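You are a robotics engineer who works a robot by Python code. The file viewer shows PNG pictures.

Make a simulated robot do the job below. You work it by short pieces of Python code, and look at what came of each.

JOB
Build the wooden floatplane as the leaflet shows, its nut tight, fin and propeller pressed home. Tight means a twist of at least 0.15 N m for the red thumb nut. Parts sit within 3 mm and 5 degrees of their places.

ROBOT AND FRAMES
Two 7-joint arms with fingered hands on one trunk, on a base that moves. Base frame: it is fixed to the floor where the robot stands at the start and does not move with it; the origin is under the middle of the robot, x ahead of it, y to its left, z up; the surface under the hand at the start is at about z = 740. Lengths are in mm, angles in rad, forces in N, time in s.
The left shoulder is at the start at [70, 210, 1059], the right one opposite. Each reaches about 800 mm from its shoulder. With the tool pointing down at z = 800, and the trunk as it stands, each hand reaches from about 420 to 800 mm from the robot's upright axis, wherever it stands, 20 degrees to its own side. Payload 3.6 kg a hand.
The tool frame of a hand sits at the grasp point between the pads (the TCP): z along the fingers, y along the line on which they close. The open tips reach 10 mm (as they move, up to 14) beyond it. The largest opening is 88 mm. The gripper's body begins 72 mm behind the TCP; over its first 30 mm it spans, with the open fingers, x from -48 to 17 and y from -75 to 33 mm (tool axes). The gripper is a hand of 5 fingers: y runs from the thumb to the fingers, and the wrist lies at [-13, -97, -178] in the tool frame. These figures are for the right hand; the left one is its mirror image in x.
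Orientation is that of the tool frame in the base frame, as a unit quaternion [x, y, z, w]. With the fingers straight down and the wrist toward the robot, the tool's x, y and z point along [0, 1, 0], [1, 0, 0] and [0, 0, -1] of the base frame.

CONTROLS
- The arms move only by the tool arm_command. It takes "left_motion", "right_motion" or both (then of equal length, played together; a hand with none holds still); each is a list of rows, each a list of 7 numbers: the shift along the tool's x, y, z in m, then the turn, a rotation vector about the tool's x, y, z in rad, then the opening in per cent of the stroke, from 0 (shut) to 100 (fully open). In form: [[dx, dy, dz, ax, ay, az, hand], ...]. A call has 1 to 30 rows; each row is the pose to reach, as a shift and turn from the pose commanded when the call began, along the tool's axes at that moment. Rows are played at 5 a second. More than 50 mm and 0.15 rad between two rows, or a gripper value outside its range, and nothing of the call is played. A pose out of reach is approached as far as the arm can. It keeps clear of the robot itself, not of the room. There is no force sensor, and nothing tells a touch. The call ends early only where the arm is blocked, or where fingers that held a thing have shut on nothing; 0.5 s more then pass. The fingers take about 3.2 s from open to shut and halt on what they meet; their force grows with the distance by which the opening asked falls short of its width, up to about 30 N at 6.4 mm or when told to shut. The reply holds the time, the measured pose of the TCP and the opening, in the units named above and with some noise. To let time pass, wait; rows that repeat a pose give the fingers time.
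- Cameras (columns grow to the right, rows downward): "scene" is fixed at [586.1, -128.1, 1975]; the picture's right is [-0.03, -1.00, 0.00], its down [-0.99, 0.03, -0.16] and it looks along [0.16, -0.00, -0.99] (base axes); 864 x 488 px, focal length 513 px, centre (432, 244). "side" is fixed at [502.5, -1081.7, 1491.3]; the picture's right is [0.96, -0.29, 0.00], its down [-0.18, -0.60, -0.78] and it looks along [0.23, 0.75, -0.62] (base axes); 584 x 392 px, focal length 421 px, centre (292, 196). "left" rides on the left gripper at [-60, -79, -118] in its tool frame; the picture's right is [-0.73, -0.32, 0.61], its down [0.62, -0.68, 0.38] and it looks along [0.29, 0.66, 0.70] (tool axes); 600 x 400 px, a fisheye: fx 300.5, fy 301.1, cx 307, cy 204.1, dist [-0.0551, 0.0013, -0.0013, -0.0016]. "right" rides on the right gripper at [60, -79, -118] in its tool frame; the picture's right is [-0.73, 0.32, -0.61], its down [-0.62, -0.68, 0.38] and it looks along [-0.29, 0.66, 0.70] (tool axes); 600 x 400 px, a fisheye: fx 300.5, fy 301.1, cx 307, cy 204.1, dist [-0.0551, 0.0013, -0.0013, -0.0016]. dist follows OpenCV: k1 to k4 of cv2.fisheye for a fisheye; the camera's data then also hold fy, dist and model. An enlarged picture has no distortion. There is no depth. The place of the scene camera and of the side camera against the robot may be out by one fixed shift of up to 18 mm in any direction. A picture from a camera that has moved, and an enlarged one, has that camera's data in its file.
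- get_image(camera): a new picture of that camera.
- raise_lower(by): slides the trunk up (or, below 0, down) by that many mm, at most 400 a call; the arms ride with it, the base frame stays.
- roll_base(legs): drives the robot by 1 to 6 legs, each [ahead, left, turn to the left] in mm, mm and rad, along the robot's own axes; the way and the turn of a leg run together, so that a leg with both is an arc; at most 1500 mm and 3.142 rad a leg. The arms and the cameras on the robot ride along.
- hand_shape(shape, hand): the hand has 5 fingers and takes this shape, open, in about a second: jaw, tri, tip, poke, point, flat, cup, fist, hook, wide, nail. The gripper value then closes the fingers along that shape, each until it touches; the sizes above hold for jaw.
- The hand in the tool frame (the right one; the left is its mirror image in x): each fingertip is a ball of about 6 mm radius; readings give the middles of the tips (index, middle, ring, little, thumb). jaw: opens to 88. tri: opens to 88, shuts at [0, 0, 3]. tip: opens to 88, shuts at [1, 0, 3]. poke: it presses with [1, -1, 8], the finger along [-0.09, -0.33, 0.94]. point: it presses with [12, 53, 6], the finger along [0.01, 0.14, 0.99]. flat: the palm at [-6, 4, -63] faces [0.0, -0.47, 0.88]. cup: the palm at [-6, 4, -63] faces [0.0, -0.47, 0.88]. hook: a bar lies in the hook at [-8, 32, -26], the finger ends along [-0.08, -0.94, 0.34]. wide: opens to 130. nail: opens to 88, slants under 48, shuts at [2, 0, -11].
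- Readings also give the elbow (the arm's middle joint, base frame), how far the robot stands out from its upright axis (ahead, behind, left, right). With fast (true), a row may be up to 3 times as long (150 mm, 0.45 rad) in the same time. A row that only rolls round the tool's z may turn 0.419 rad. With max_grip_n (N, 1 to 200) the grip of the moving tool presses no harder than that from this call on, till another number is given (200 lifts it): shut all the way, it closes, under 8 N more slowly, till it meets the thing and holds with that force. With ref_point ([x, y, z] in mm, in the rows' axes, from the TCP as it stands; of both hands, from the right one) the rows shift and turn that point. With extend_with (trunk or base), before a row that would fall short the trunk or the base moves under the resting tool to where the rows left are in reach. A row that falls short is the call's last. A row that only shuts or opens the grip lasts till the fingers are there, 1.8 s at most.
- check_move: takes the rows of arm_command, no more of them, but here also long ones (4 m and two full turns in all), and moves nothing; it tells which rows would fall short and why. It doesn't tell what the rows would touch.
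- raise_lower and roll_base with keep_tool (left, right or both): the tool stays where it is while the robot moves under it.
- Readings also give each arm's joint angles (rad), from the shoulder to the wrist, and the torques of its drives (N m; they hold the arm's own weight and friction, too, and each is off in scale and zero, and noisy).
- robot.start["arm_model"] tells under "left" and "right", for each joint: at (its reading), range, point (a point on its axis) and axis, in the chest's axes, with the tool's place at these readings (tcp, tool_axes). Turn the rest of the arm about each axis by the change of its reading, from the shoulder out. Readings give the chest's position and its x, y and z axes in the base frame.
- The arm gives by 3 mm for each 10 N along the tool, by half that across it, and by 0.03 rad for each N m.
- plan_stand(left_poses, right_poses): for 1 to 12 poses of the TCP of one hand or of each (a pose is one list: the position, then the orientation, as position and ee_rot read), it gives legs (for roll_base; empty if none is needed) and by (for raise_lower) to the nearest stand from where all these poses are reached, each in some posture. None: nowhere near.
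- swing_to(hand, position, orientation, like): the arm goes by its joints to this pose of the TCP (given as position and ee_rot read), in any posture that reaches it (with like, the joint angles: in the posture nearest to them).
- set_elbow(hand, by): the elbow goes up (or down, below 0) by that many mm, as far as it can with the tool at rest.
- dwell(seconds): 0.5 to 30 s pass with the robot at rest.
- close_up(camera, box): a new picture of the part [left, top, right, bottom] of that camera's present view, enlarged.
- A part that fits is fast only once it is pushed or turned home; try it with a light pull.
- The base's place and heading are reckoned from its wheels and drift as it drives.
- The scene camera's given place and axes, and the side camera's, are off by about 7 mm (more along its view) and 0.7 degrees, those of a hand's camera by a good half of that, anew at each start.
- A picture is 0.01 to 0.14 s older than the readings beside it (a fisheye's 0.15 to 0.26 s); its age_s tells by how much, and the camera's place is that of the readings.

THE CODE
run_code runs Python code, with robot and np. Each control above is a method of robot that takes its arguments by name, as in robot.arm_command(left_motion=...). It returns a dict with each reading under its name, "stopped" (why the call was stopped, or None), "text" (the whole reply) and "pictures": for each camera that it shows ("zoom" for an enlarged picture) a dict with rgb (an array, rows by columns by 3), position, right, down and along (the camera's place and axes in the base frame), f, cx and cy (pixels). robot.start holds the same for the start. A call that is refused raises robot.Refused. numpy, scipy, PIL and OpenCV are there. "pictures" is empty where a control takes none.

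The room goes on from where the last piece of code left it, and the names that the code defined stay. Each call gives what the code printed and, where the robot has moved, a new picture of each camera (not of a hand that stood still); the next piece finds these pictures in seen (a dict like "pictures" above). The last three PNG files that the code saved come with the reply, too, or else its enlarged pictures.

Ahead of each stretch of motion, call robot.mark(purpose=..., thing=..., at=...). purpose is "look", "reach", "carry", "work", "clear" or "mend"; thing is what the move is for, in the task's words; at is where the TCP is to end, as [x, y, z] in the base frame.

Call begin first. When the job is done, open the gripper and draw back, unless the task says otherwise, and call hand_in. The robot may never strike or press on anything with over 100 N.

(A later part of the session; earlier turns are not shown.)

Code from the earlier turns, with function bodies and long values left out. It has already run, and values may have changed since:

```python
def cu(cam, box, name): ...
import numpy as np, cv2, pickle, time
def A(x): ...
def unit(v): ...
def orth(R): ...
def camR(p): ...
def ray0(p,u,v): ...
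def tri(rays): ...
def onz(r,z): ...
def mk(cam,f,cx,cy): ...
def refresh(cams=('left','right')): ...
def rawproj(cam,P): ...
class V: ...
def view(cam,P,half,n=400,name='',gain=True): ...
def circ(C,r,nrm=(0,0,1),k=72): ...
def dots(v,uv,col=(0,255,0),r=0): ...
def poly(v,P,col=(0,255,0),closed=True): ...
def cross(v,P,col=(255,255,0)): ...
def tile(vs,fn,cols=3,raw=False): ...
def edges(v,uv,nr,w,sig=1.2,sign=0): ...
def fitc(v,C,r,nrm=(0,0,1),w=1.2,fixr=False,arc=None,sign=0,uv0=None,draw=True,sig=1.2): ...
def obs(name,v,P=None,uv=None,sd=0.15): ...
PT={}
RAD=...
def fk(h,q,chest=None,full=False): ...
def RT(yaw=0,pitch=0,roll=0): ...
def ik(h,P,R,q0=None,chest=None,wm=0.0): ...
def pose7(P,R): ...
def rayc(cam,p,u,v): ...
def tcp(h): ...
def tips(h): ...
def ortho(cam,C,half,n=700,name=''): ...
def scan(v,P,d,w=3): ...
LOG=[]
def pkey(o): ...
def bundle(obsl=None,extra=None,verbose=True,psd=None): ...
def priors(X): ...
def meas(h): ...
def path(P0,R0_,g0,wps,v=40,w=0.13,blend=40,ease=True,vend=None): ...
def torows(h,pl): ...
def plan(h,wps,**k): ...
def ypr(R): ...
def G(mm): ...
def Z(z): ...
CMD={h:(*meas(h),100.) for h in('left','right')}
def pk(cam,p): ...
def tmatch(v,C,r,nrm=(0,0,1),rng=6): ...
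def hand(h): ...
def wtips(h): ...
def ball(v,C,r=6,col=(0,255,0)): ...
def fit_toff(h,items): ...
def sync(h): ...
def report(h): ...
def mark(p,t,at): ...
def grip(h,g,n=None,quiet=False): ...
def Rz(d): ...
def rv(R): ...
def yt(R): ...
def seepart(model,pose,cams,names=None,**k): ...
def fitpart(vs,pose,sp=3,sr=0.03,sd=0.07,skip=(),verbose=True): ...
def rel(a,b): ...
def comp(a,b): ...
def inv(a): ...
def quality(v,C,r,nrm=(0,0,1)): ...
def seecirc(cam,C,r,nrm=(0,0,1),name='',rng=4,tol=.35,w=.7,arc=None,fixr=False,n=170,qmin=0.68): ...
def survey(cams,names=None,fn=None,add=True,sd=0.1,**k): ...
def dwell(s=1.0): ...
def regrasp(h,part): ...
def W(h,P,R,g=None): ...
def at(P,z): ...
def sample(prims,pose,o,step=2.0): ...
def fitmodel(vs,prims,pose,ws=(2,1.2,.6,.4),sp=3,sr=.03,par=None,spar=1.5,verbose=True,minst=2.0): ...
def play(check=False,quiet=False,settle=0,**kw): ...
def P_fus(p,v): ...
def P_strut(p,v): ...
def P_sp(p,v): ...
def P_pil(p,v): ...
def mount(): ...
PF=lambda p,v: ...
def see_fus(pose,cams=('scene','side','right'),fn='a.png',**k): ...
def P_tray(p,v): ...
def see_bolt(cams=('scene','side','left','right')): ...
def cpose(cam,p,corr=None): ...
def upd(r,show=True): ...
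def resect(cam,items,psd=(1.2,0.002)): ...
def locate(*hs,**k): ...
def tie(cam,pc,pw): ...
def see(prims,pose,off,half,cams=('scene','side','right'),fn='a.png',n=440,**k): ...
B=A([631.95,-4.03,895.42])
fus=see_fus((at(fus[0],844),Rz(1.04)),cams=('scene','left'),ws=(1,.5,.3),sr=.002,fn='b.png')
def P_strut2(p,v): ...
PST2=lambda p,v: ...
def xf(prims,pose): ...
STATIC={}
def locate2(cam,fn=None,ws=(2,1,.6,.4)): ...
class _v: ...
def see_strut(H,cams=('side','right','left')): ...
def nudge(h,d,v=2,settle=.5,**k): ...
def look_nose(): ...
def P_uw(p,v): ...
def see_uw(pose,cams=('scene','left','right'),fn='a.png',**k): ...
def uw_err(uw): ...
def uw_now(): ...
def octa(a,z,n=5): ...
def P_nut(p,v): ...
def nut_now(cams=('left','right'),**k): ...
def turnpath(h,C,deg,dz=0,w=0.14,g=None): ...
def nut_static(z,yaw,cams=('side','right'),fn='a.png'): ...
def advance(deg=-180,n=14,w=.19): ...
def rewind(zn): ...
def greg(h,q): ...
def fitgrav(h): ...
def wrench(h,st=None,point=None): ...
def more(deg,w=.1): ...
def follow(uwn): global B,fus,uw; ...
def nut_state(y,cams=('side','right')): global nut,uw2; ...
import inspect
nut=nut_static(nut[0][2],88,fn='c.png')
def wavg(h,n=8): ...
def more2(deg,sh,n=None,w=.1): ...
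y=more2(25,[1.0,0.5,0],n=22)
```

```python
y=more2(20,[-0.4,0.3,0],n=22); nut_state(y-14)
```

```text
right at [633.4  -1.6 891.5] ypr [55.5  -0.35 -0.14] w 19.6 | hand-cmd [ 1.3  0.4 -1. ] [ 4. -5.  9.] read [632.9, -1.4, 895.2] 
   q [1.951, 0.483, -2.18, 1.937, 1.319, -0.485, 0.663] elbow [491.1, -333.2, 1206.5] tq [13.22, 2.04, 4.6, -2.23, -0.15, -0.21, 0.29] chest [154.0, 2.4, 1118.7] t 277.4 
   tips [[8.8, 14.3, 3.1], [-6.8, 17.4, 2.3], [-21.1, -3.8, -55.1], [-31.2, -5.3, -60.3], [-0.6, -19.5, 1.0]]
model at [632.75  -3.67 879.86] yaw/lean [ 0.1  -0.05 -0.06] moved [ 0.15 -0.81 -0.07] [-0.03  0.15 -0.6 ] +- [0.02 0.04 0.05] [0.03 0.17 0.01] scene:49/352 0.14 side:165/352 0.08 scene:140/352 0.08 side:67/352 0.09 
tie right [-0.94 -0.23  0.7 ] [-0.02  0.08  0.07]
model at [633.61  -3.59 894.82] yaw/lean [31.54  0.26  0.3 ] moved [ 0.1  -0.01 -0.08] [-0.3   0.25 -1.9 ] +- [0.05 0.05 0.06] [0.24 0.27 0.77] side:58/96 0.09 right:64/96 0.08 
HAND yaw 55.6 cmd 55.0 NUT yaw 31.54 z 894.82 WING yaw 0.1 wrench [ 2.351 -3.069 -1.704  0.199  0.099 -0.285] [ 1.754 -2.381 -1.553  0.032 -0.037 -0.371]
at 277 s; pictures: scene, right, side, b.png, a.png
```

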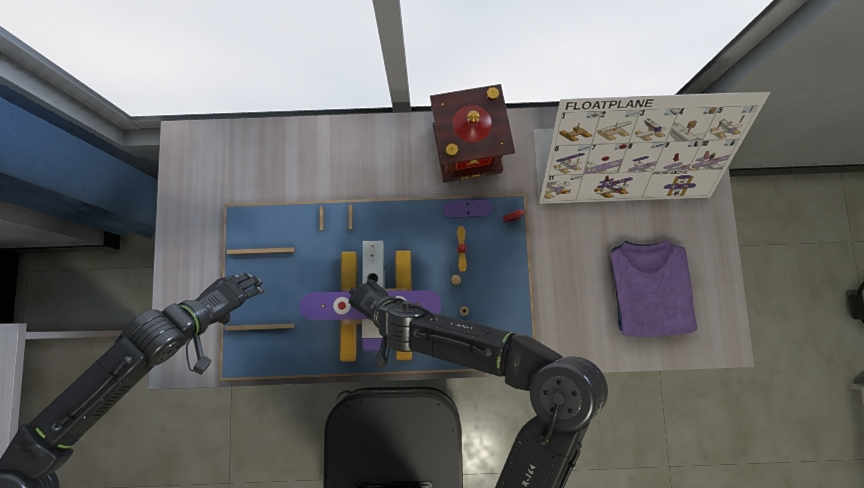

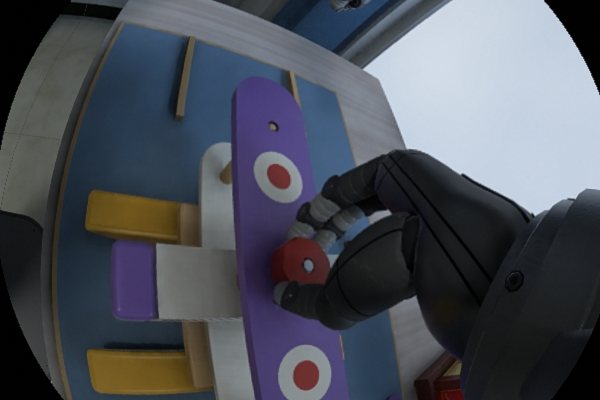

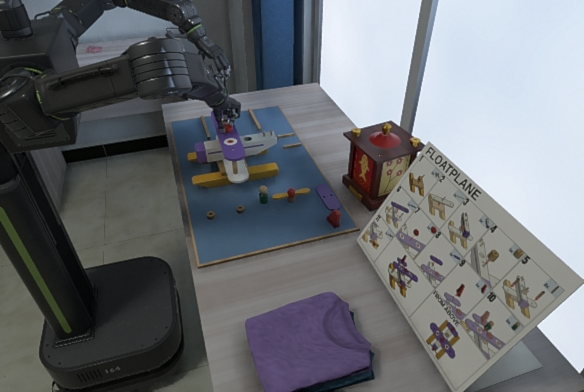

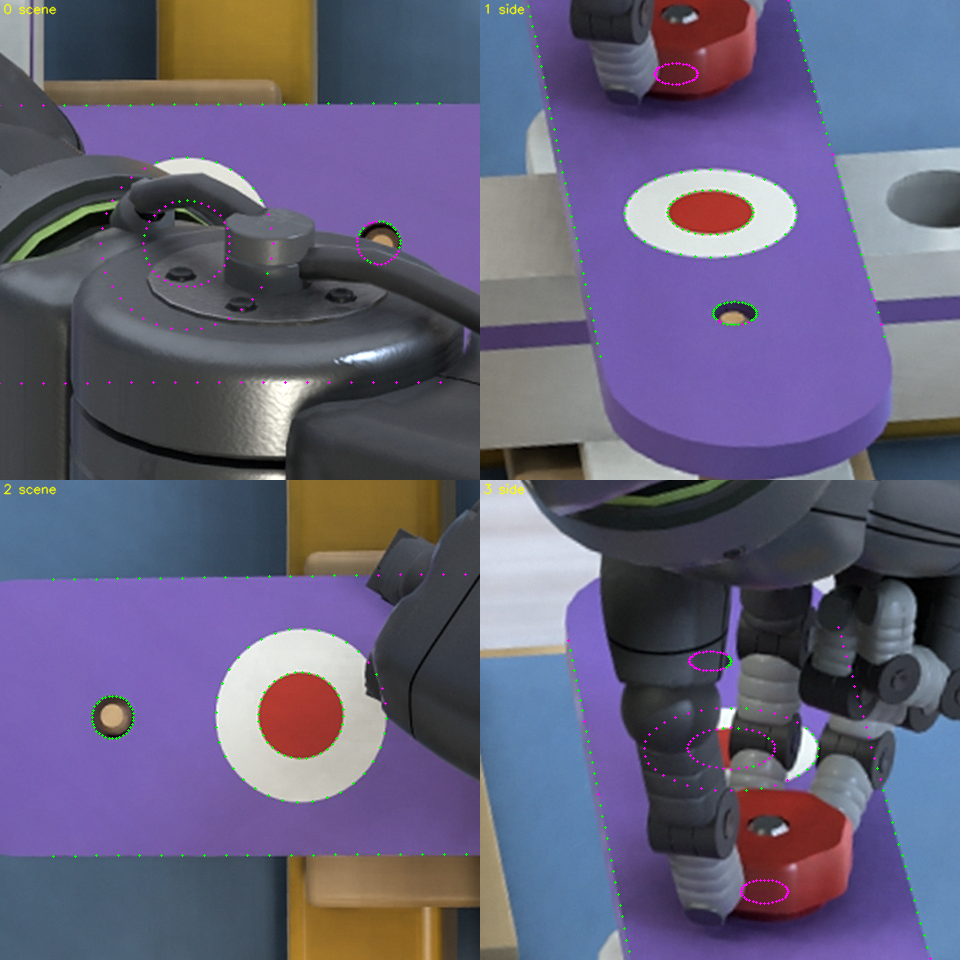

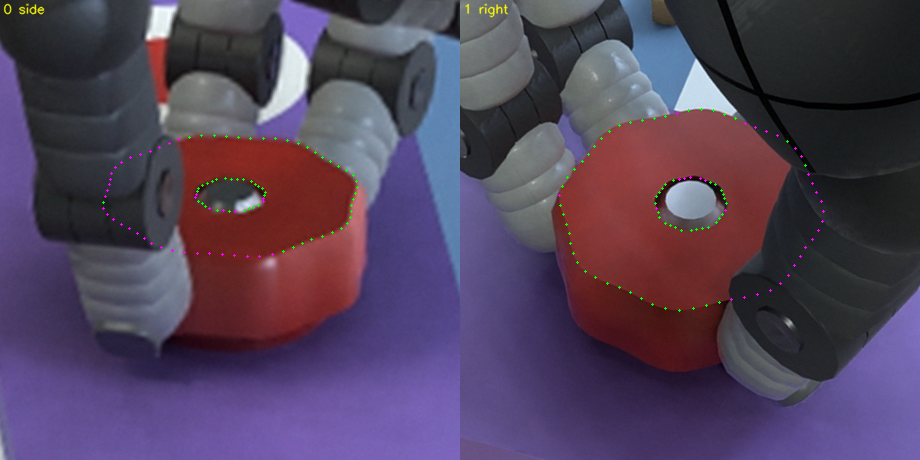

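```python
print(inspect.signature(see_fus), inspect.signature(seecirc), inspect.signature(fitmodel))
print('fus before', fus[0], yt(fus[1]))
f2=see_fus(fus,cams=('scene','side'),fn='a.png')
print(STATIC.keys(), RAD, {k:np.round(v,1) for k,v in PT.items()})
TPc=(PT['tp1']+PT['tp2'])/2
tile([view('scene',TPc,80,500),view('side',TPc,80,500),view('scene',[832,-320,775],50,500),view('side',[832,-320,775],50,500)],'b.png',cols=2)
```

```text
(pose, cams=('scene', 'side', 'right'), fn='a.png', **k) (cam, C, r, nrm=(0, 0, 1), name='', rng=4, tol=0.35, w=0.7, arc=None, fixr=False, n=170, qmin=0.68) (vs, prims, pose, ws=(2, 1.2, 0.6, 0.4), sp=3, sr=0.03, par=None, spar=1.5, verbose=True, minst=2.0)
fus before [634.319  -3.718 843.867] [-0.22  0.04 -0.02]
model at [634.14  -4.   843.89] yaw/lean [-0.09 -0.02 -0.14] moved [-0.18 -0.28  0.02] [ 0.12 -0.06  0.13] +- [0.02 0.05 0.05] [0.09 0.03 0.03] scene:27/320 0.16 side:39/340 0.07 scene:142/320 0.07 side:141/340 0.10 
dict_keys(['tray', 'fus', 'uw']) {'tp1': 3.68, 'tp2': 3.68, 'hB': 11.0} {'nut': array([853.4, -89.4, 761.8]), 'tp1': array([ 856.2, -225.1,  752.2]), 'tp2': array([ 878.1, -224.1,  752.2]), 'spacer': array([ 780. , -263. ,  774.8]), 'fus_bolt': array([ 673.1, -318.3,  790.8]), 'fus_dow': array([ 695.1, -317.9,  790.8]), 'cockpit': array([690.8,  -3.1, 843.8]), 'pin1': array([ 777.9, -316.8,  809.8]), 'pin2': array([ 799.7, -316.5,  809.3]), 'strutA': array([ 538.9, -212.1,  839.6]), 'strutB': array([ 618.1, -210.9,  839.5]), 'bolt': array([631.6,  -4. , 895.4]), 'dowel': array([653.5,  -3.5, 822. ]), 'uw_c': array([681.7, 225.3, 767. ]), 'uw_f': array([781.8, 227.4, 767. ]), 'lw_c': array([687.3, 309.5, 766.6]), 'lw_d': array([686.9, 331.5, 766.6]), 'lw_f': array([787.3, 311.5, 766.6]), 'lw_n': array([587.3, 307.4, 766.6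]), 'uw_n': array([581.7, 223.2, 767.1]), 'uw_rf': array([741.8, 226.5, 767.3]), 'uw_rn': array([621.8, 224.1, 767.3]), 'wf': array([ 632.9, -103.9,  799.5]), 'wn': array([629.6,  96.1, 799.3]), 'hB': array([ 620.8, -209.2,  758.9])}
at 277 s; pictures: a.png, b.png
```

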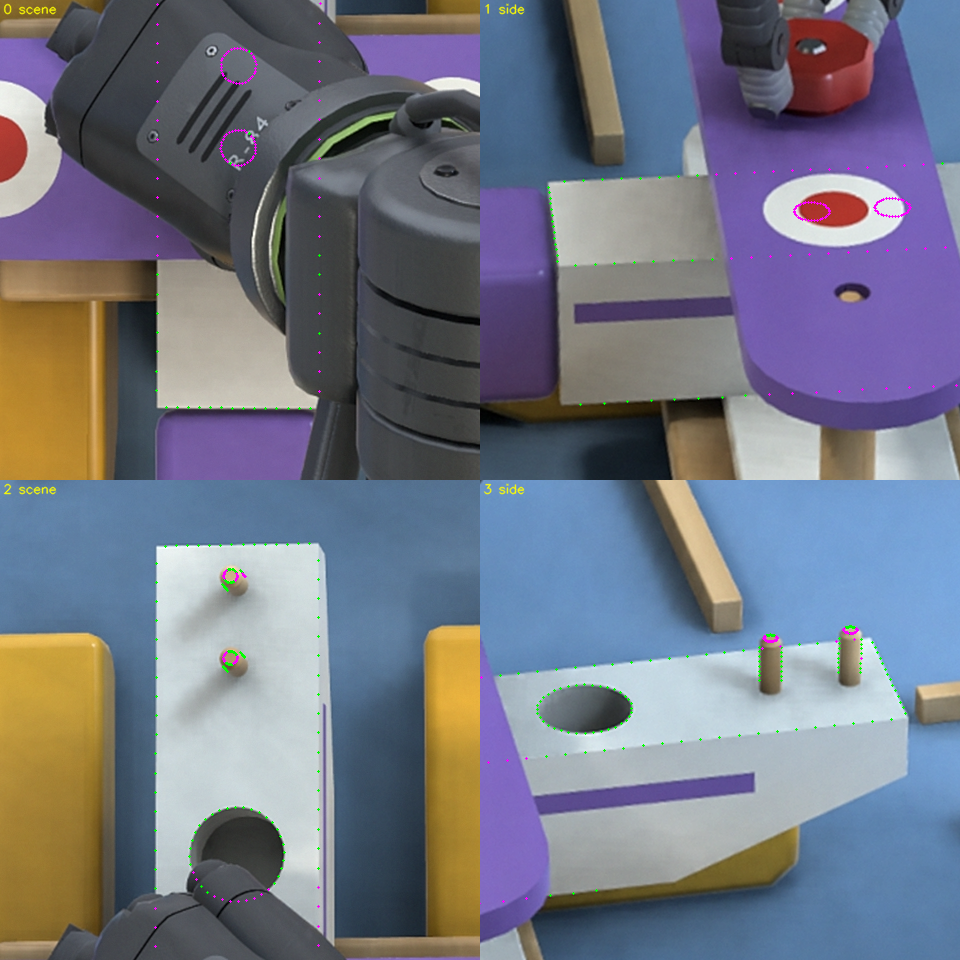

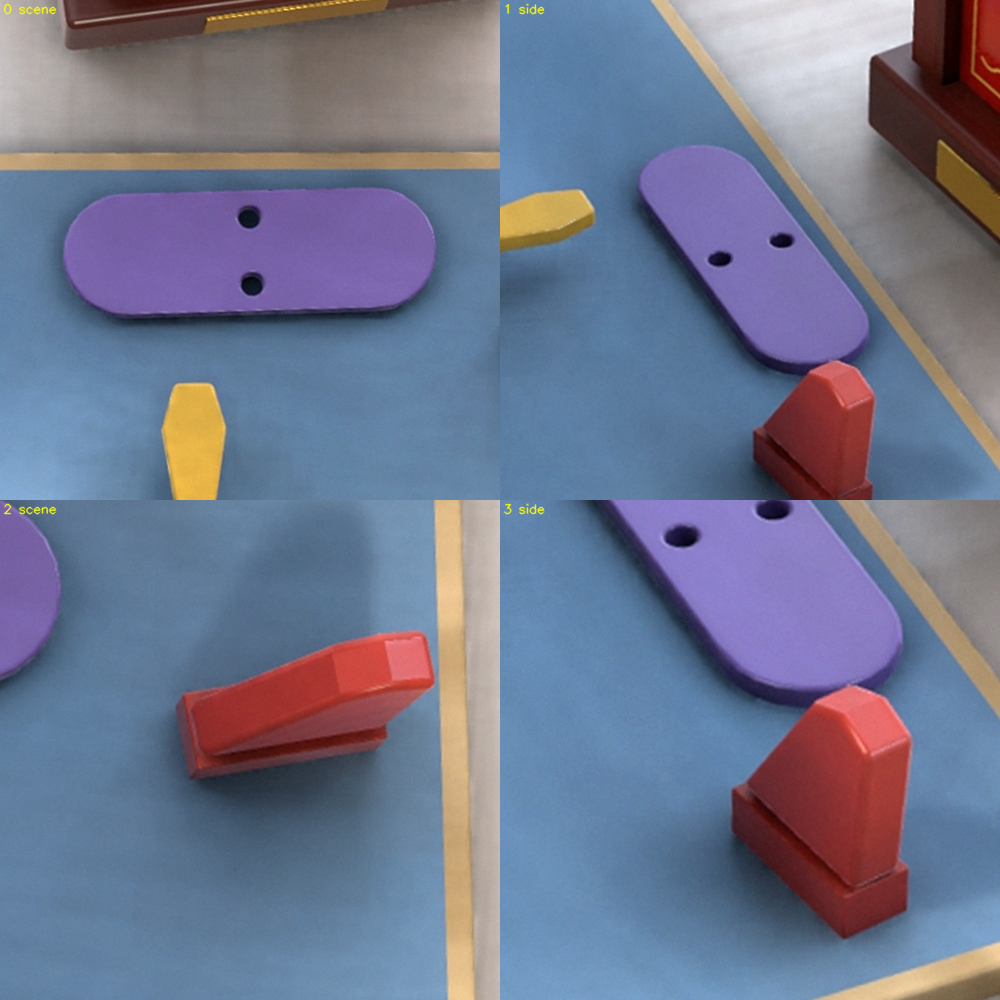

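```python
fus=(at(f2[0],843.87),Rz(-0.09)); STATIC['fus']=(STATIC['fus'][0],fus)
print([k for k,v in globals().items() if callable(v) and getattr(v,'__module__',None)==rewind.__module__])
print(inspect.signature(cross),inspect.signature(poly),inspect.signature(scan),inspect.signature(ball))
vs=[view('scene',[940,-230,830],140,600),view('side',[940,-230,830],140,600)]
tile(vs,'a.png',cols=2)
vs2=[view('side',TPc+[0,-50,-2],22,500),view('side',TPc,22,500),view('side',[893,-365,746],22,500),view('scene',TPc,32,500)]
tile(vs2,'b.png',cols=2)
print(vs[0].keys())
```

```text
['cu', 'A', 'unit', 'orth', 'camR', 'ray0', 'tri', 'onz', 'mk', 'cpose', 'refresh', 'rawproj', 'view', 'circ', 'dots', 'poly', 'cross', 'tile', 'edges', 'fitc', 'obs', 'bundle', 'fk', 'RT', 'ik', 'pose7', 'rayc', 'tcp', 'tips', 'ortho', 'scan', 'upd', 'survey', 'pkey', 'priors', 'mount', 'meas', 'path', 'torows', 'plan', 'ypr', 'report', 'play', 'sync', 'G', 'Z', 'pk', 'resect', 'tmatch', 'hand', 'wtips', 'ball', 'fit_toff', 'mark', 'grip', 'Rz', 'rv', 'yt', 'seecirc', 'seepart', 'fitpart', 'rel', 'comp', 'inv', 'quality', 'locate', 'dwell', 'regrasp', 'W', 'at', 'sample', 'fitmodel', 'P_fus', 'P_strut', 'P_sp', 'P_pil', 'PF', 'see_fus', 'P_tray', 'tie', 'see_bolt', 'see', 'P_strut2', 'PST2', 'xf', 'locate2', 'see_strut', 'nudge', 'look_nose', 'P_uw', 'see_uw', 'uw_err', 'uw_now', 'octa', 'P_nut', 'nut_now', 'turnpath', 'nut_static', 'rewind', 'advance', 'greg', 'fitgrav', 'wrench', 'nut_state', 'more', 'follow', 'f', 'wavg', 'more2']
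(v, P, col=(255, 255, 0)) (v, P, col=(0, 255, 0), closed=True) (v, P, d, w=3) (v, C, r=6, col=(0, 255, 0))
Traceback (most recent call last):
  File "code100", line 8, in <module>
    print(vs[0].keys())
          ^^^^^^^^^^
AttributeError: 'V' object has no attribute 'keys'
at 277 s; pictures: a.png, b.png
```

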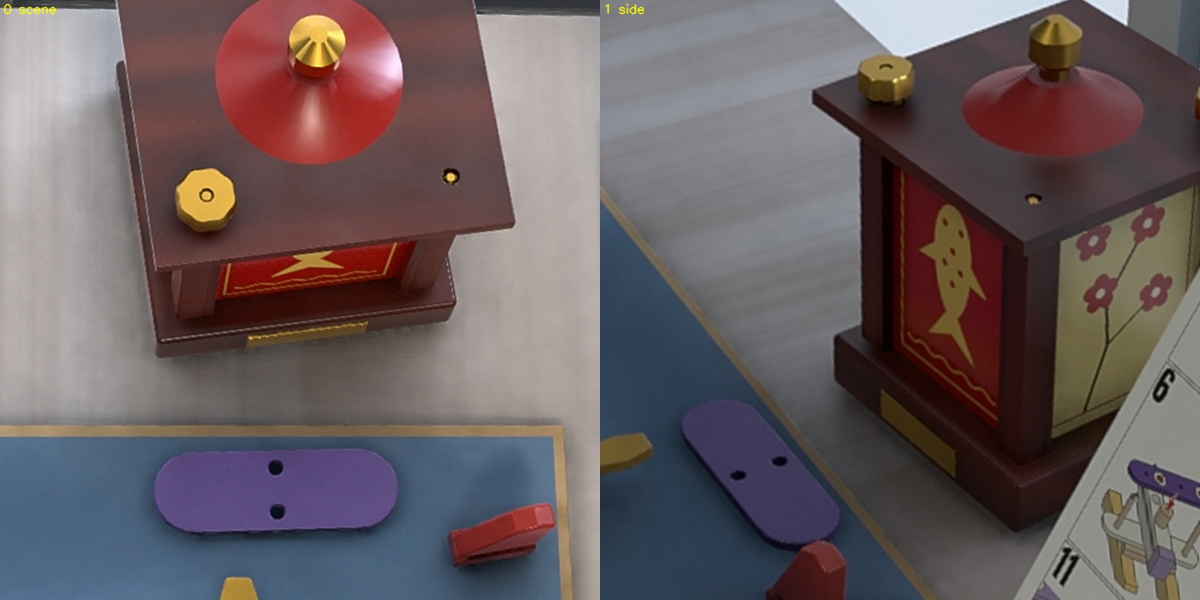

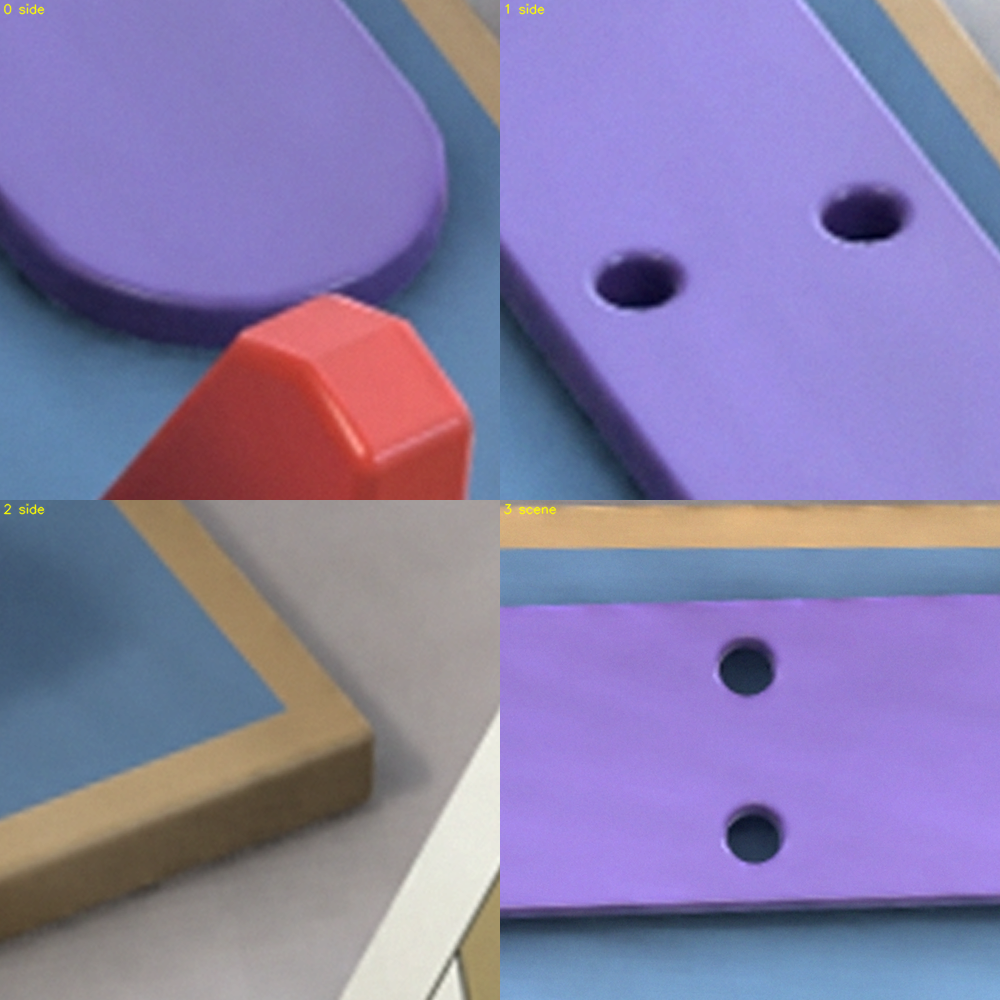

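```python
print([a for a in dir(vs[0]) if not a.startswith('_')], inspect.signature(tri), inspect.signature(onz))
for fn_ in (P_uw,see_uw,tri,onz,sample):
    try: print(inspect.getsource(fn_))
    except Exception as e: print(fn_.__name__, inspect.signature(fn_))
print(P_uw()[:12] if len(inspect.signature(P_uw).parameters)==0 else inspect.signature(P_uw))
print(STATIC['uw'][0][:14])
```

```text
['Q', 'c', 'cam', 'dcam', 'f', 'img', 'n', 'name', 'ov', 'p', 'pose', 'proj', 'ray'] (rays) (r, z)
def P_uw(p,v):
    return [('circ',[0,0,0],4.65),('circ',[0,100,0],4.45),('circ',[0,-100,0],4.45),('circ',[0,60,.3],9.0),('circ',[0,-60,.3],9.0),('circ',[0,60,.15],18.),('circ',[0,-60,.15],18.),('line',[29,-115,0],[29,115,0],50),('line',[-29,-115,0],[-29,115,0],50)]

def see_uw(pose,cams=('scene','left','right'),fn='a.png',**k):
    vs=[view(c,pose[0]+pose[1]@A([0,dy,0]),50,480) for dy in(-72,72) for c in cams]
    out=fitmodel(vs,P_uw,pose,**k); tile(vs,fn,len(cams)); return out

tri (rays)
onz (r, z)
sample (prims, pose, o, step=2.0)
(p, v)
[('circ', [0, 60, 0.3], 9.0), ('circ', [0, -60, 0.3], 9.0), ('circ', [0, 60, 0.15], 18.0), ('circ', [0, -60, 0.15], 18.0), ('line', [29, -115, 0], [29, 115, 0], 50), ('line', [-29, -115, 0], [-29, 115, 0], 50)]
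at 277 s; pictures: none, as the robot has not moved
```

```python
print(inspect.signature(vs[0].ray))
def T2(a,b,v=None):
    v=v or vs
    try: return tri([v[0].ray(*a),v[1].ray(*b)])
    except TypeError: return tri([v[0].ray(a),v[1].ray(b)])
for nm,a,b in [('roofL',(156,268),(212,91)),('roofR',(515,222),(424,243)),('baseL',(157,357),(235,378)),('baseR',(452,320),(416,530))]:
    print(nm,T2(a,b))
def P_tp(p,v=None):
    hw,hl,th,r=p
    pr=[('circ',[11,0,0],r),('circ',[-11,0,0],r),('line',[hw,-38,0],[hw,38,0],30),('line',[-hw,-38,0],[-hw,38,0],30)]
    for s in(1,-1):
        a=np.radians(np.arange(0,181,7.5))
        pts=np.c_[hw*np.cos(a),s*(hl-hw+hw*np.sin(a)),0*a]
        pr+=[('line',pts[i],pts[i+1],1) for i in range(len(pts)-1)]
    return pr
vt=[view(c,TPc+[0,dy,0],36,480) for dy in(-32,32) for c in('scene','side')]
out=fitmodel(vt,P_tp,(TPc,Rz(2.5)),ws=(2,1.2,.6,.4),par=[19.8,59.8,5,3.68]); tile(vt,'a.png',2); print(out)
```

```text
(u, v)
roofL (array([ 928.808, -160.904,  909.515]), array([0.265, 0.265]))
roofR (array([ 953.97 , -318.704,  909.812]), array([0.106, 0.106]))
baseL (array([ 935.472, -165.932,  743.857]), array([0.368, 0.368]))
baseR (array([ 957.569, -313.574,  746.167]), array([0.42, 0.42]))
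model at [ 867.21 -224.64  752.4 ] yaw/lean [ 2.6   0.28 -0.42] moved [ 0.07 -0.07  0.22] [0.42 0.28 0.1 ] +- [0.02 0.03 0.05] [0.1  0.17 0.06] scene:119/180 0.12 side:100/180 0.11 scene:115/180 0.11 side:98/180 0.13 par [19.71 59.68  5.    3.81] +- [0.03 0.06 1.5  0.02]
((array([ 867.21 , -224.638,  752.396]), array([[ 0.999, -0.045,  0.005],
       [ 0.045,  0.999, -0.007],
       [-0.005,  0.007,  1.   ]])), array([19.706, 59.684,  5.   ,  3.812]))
at 277 s; pictures: a.png
```

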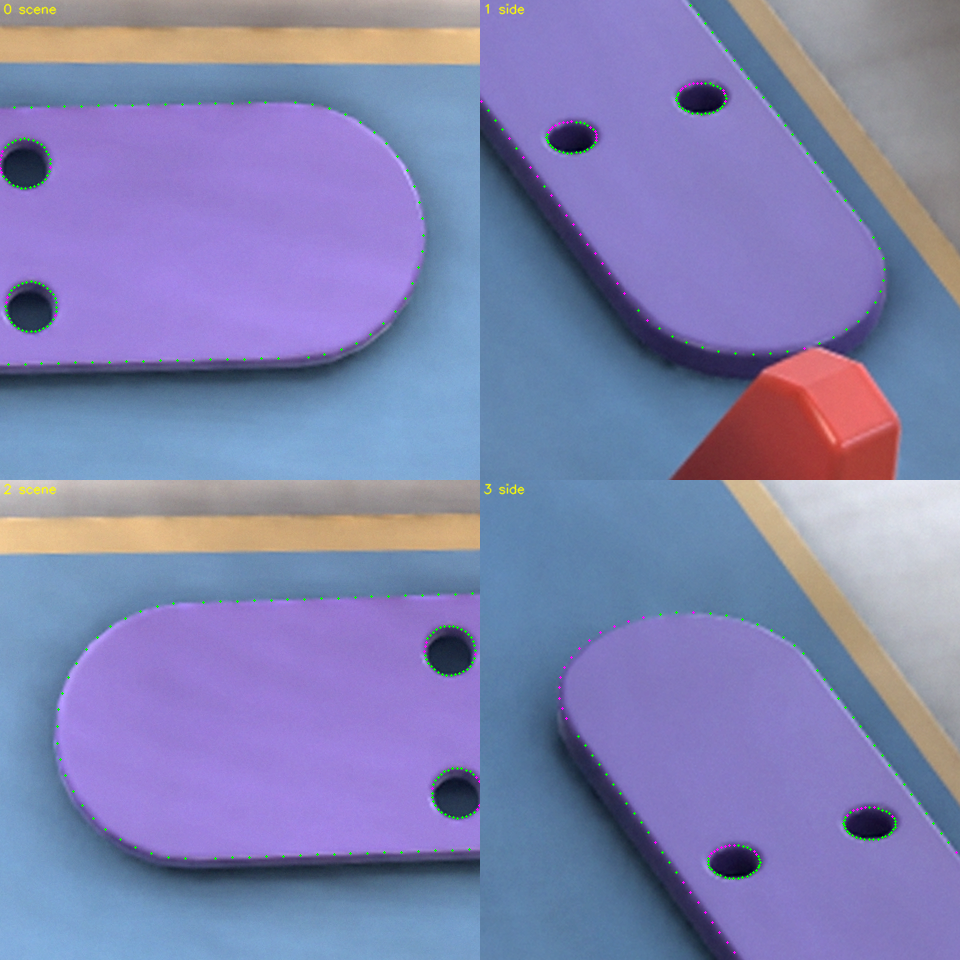

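```python
tp=(A([867.2,-224.64,752.4]),Rz(2.6)); PTP=P_tp([19.71,59.68,5,3.78])
PPc=A([767,-207,772.])
vs=[view('scene',PPc,66,640),view('side',PPc,66,640)]
v3=[view('side',PPc,24,640),view('left',PPc,66,640)]
tile(vs+v3,'a.png',cols=2)
```

```text
at 277 s; pictures: a.png
```

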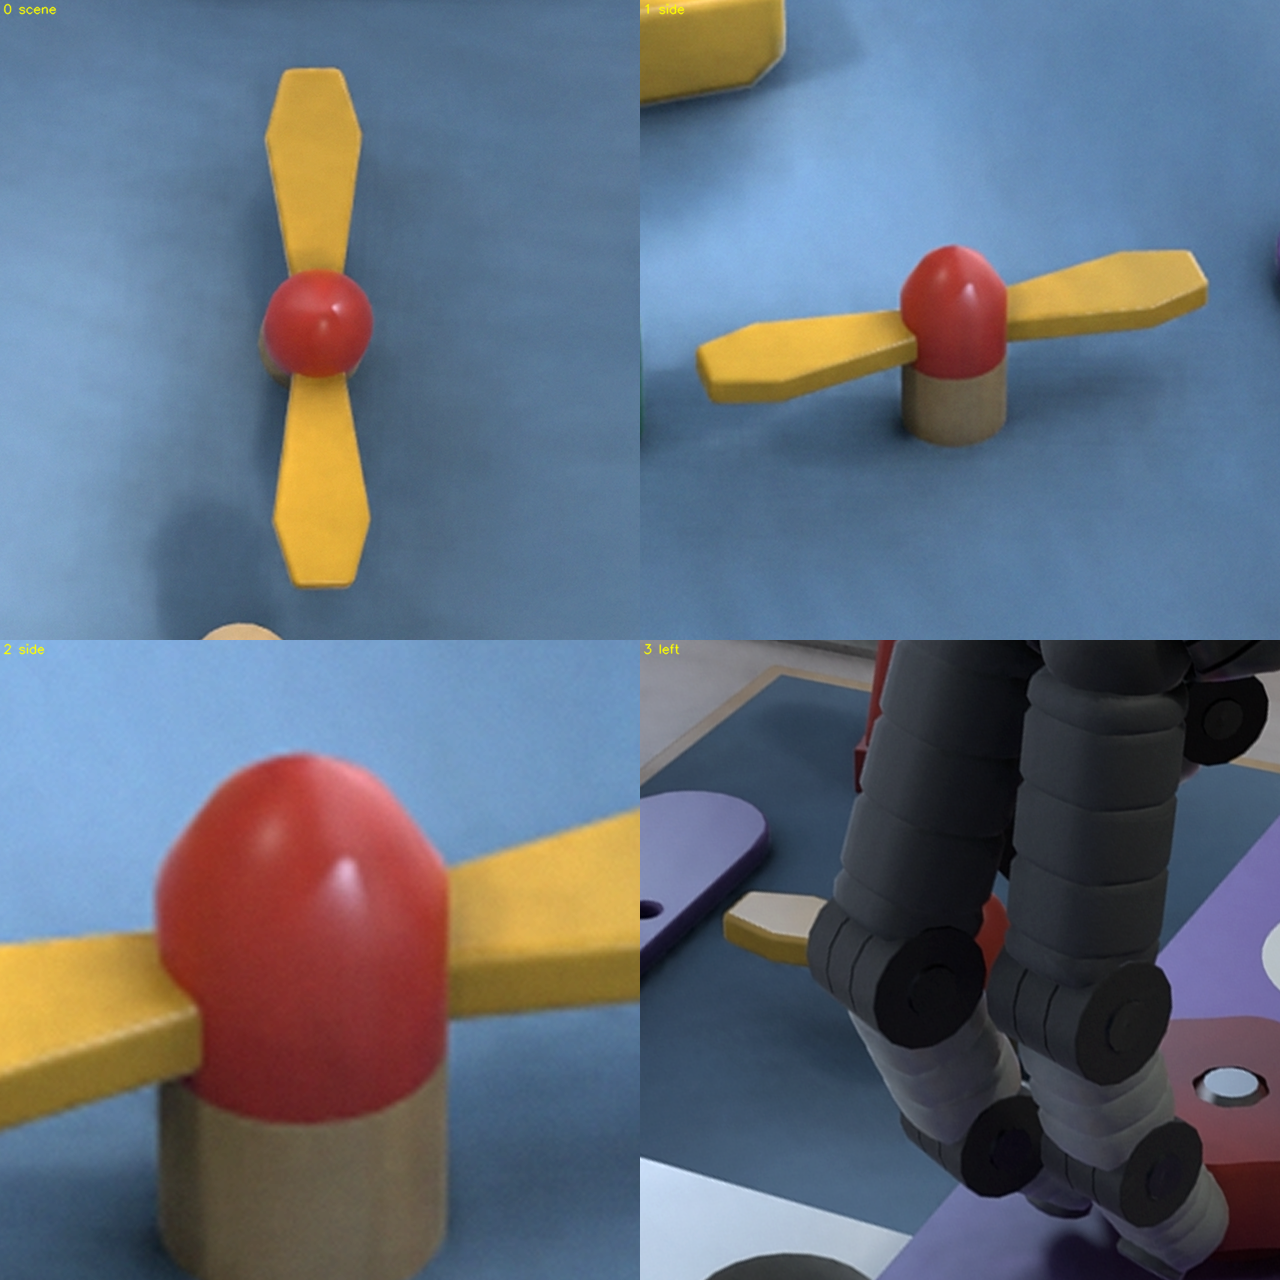

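```python
for nm,a,b in [('farL',(284,69),(549,251)),('farR',(340,69),(567,284)),('wideR',(361,134),(510,306)),('wideL',(265,137),(479,253)),('nearL',(296,584),(57,347)),('nearR',(352,583),(73,383)),('nwR',(370,518),(146,381)),('nwL',(273,520),(115,323))]:
    print(nm,T2(a,b))
def P_pr(p,v=None):
    # origin: centre of the hub's flat (pin) face, z toward the spinner's tip, x along the blades
    zb,hl,w1,x2,w2,w0,r,zc=p
    pr=[]
    for s in(1,-1):
        pr.append(('line',[s*hl,-w1+1,zb],[s*hl,w1-1,zb],5))
        for t in(1,-1):
            pr.append(('line',[s*(hl-1),t*(w1+(w2-w1)/(hl-x2)),zb],[s*(x2+1),t*(w2-(w2-w1)/(hl-x2)),zb],6))
            pr.append(('line',[s*x2,t*w2,zb],[s*13,t*w0,zb],13))
    pr+=[('cyl',[0,0,2],[0,0,zc],r,8),('circ',[0,0,0],r,[0,0,1],'near')]
    return pr
print([p for p in P_pil([11.9,28,11.45,43],None)])
```

```text
farL (array([ 819.356, -199.46 ,  772.963]), array([0.037, 0.037]))
farR (array([ 819.469, -211.091,  772.877]), array([0.071, 0.071]))
wideR (array([ 805.667, -215.397,  773.406]), array([0.129, 0.129]))
wideL (array([ 805.143, -195.568,  772.654]), array([0.051, 0.051]))
nearL (array([ 712.295, -202.018,  773.469]), array([0.153, 0.153]))
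nearR (array([ 712.648, -213.541,  772.835]), array([0.167, 0.167]))
nwR (array([ 726.511, -217.317,  772.985]), array([0.633, 0.633]))
nwL (array([ 725.637, -197.334,  773.142]), array([0.321, 0.321]))
[('cyl', [0, 0, 1], [0, 0, 27], 11.9, 10), ('circ', [0, 0, 0], 11.9, None, 1), ('circ', [0, 0, 28], 11.9, None, 1), ('ball', [0, 0, 43], 11.45)]
at 277 s; pictures: none, as the robot has not moved
```

```python
def P_pr(p,v=None):
    zb,hl,w1,x2,w2,w0,r=p
    pr=[]
    for s in(1,-1):
        pr.append(('line',[s*hl,-w1+1,zb],[s*hl,w1-1,zb],5))
        for t in(1,-1):
            pr.append(('line',[s*(hl-1),t*(w1+(w2-w1)/(hl-x2)),zb],[s*(x2+1),t*(w2-(w2-w1)/(hl-x2)),zb],6))
            pr.append(('line',[s*x2,t*w2,zb],[s*13,t*w0,zb],13))
    pr+=[('cyl',[0,0,1],[0,0,17],r,10),('circ',[0,0,0],r,None,1)]
    return pr
vt=[view(c,PPc+[dx,0,0],34,560) for dx in(-26,26) for c in('scene','side')]
out=fitmodel(vt,P_pr,(A([765.9,-206.5,763]),Rz(1.3)),ws=(1.5,1,.6,.4),par=[10,53.7,6,39.8,10,6,11],sr=.01); tile(vt,'a.png',2); print(out)
```

```text
model at [ 765.8  -206.21  764.75] yaw/lean [ 1.23  0.06 -0.48] moved [-0.1   0.29  1.75] [ 0.48  0.06 -0.07] +- [0.05 0.04 0.08] [0.22 0.07 0.05] scene:64/124 0.09 side:56/124 0.09 scene:60/124 0.10 side:63/124 0.07 par [ 8.15 53.89  5.98 40.   10.    5.81 10.97] +- [0.08 0.09 0.1  0.24 0.05 0.06 0.03]
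((array([ 765.803, -206.209,  764.748]), array([[ 1.   , -0.022,  0.001],
       [ 0.022,  1.   , -0.008],
       [-0.001,  0.008,  1.   ]])), array([ 8.148, 53.89 ,  5.984, 40.005,  9.998,  5.812, 10.971]))
at 277 s; pictures: a.png
```

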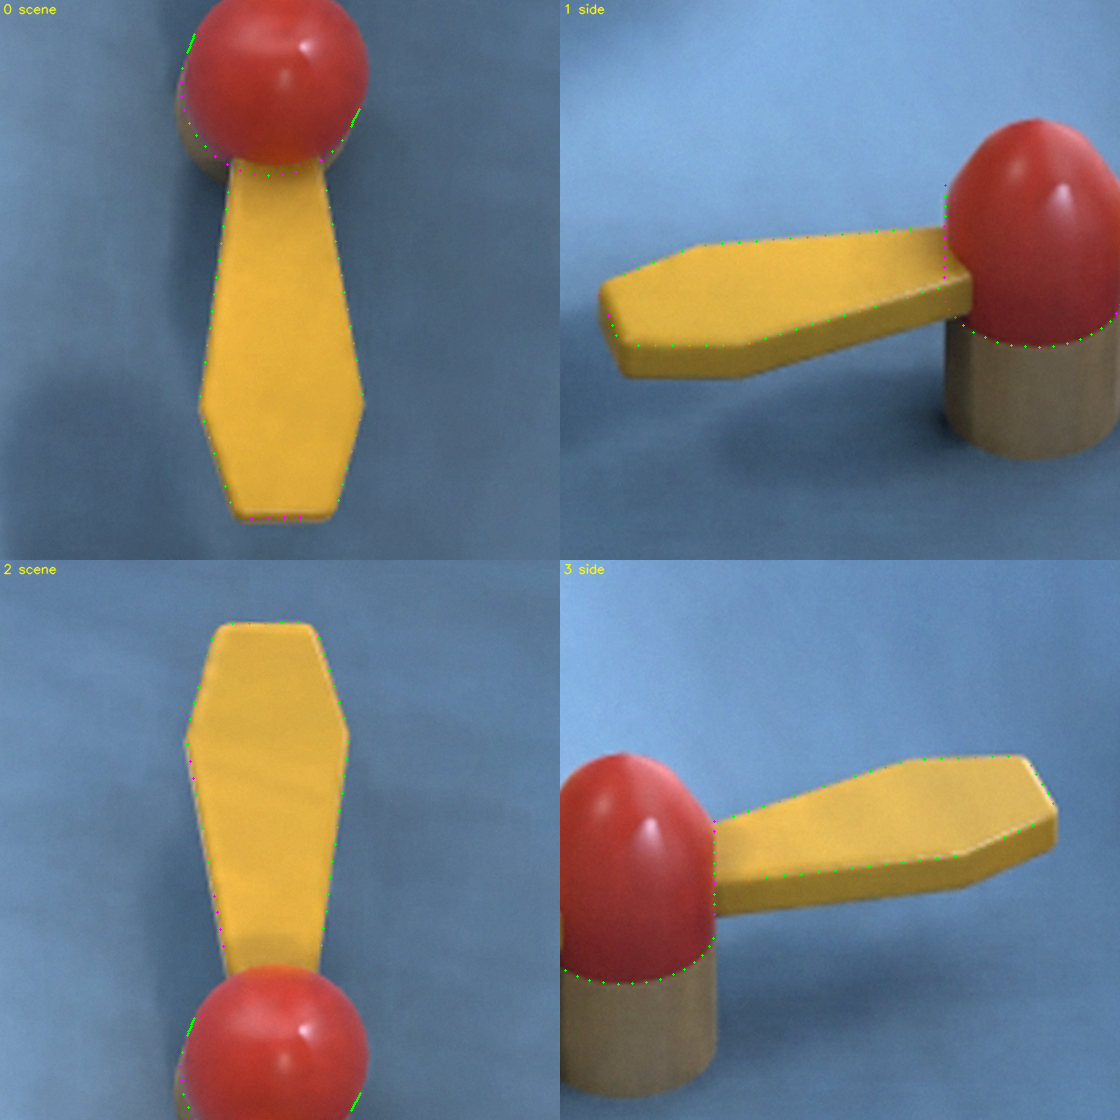

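```python
prop=(A([765.8,-206.21,764.8]),Rz(1.23)); PPR=P_pr([8.12,53.9,5.98,40,10,5.81,10.97])
STATIC['prop']=(PPR,prop)
mark('clear','red thumb nut',at(B,925))
grip('right',G(47),200,quiet=True)
mark('reach','tailplane',[867,-225,742])
P0=CMD['right'][0]
pl=plan('right',[(at(P0,925),None,None),(A([720,-85,925]),RT(30),None),(A([852,-222,832]),RT(2.6),G(70))],v=30)
print(len(pl))
play(right=pl,check=True)
```

```text
14
14 rows: every row is in reach
right fingertips at the last pose, as now bent (base frame): [[882.0, -213.0, 831.0], [883.0, -227.0, 831.0], [850.0, -243.0, 881.0], [848.0, -252.0, 886.0], [824.0, -223.0, 832.0]]
at 279 s; pictures: scene, right, side
```

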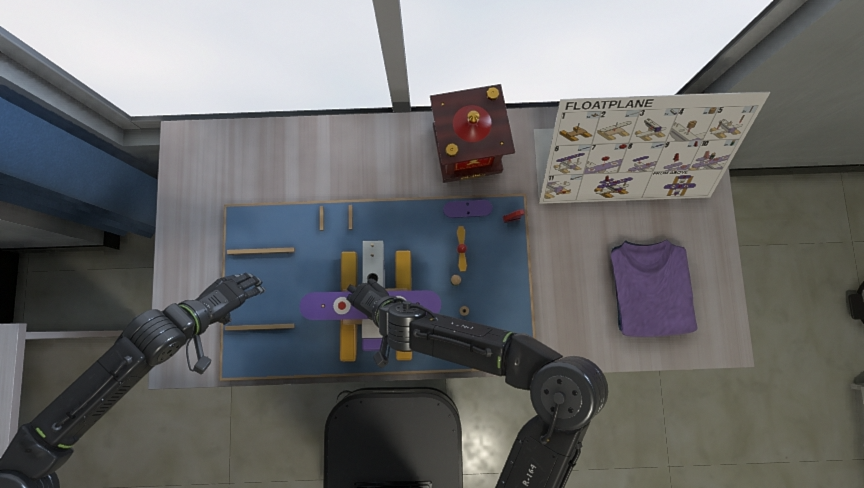

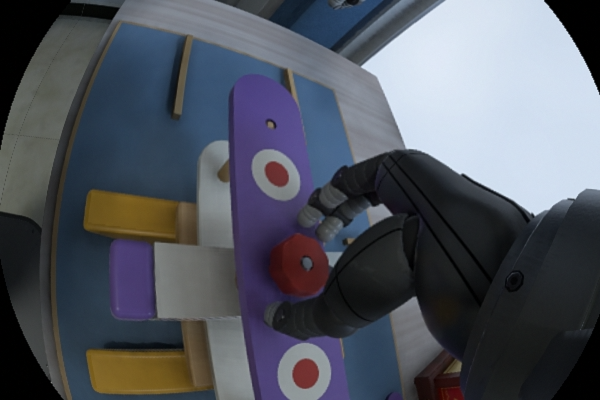

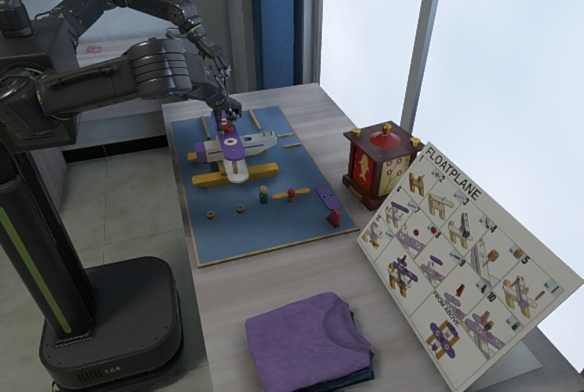

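```python
nut_state(31.5)
for P,R,g in pl: print(P.round(0),ypr(R).round(0),round(g))
if abs(yt(nut[1])[0]-31.5)<4:
    play(right=pl,quiet=True)
    upd(robot.hand_shape(shape='nail',hand='right')); CMD['right']=(CMD['right'][0],CMD['right'][1],100)
    report('right')
```

```text
model at [632.75  -3.69 879.83] yaw/lean [ 0.14 -0.15 -0.06] moved [ 0.   -0.01 -0.03] [-0.   -0.1   0.03] +- [0.02 0.03 0.04] [0.02 0.18 0.01] scene:48/352 0.13 side:168/352 0.09 scene:138/352 0.08 side:83/352 0.10 
tie right [-0.22  1.13  1.09] [-0.04  0.11  0.02]
model at [633.64  -3.58 894.8 ] yaw/lean [31.75  0.03  0.15] moved [ 0.14  0.02 -0.02] [-0.15  0.03  0.25] +- [0.04 0.04 0.05] [0.2  0.22 0.62] side:63/96 0.11 right:88/96 0.05 
HAND yaw 55.0 cmd 55.0 NUT yaw 31.75 z 894.8 WING yaw 0.14 wrench [ 1.754 -2.381 -1.553  0.032 -0.037 -0.371] [-0.094 -0.074  0.091 -0.029  0.035  0.046]
[632.  -2. 908.] [55.  0.  0.] 53
[645. -14. 923.] [52.  0.  0.] 53
[664. -33. 925.] [46.  0.  0.] 53
[685. -52. 925.] [40.  0.  0.] 53
[705. -71. 924.] [34.  0.  0.] 53
[725. -91. 918.] [29.  0.  0.] 55
[ 744. -110.  908.] [25.  0.  0.] 58
[ 761. -128.  896.] [21.  0.  0.] 62
[ 779. -146.  883.] [18.  0.  0.] 65
[ 797. -164.  871.] [14.  0.  0.] 69
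[ 814. -183.  859.] [10.  0.  0.] 72
[ 832. -201.  846.] [7. 0. 0.] 76
[ 846. -216.  836.] [4. 0. 0.] 78
[ 852. -222.  832.] [3. 0. 0.] 80
right at [ 852.7 -224.2  832.1] ypr [ 2.77 -0.15  0.11] w 77.9 | hand-cmd [ 0.7 -2.2  0.1] [ 2. -2.  3.] read [853.6, -222.2, 834.4] 
   q [1.627, 0.515, -2.093, 1.061, 1.428, -0.611, 0.719] elbow [500.2, -339.6, 1118.9] tq [16.88, 0.64, 5.18, -1.65, -0.09, 0.46, 0.06] chest [152.6, 0.1, 1118.9] t 283.4 
   tips [[0.8, 48.9, 1.8], [-8.3, -3.4, -38.2], [-21.8, -6.2, -45.5], [-29.4, -6.8, -51.6], [-0.4, -50.0, 0.7]]
at 284 s; pictures: scene, right, side, b.png, a.png
```

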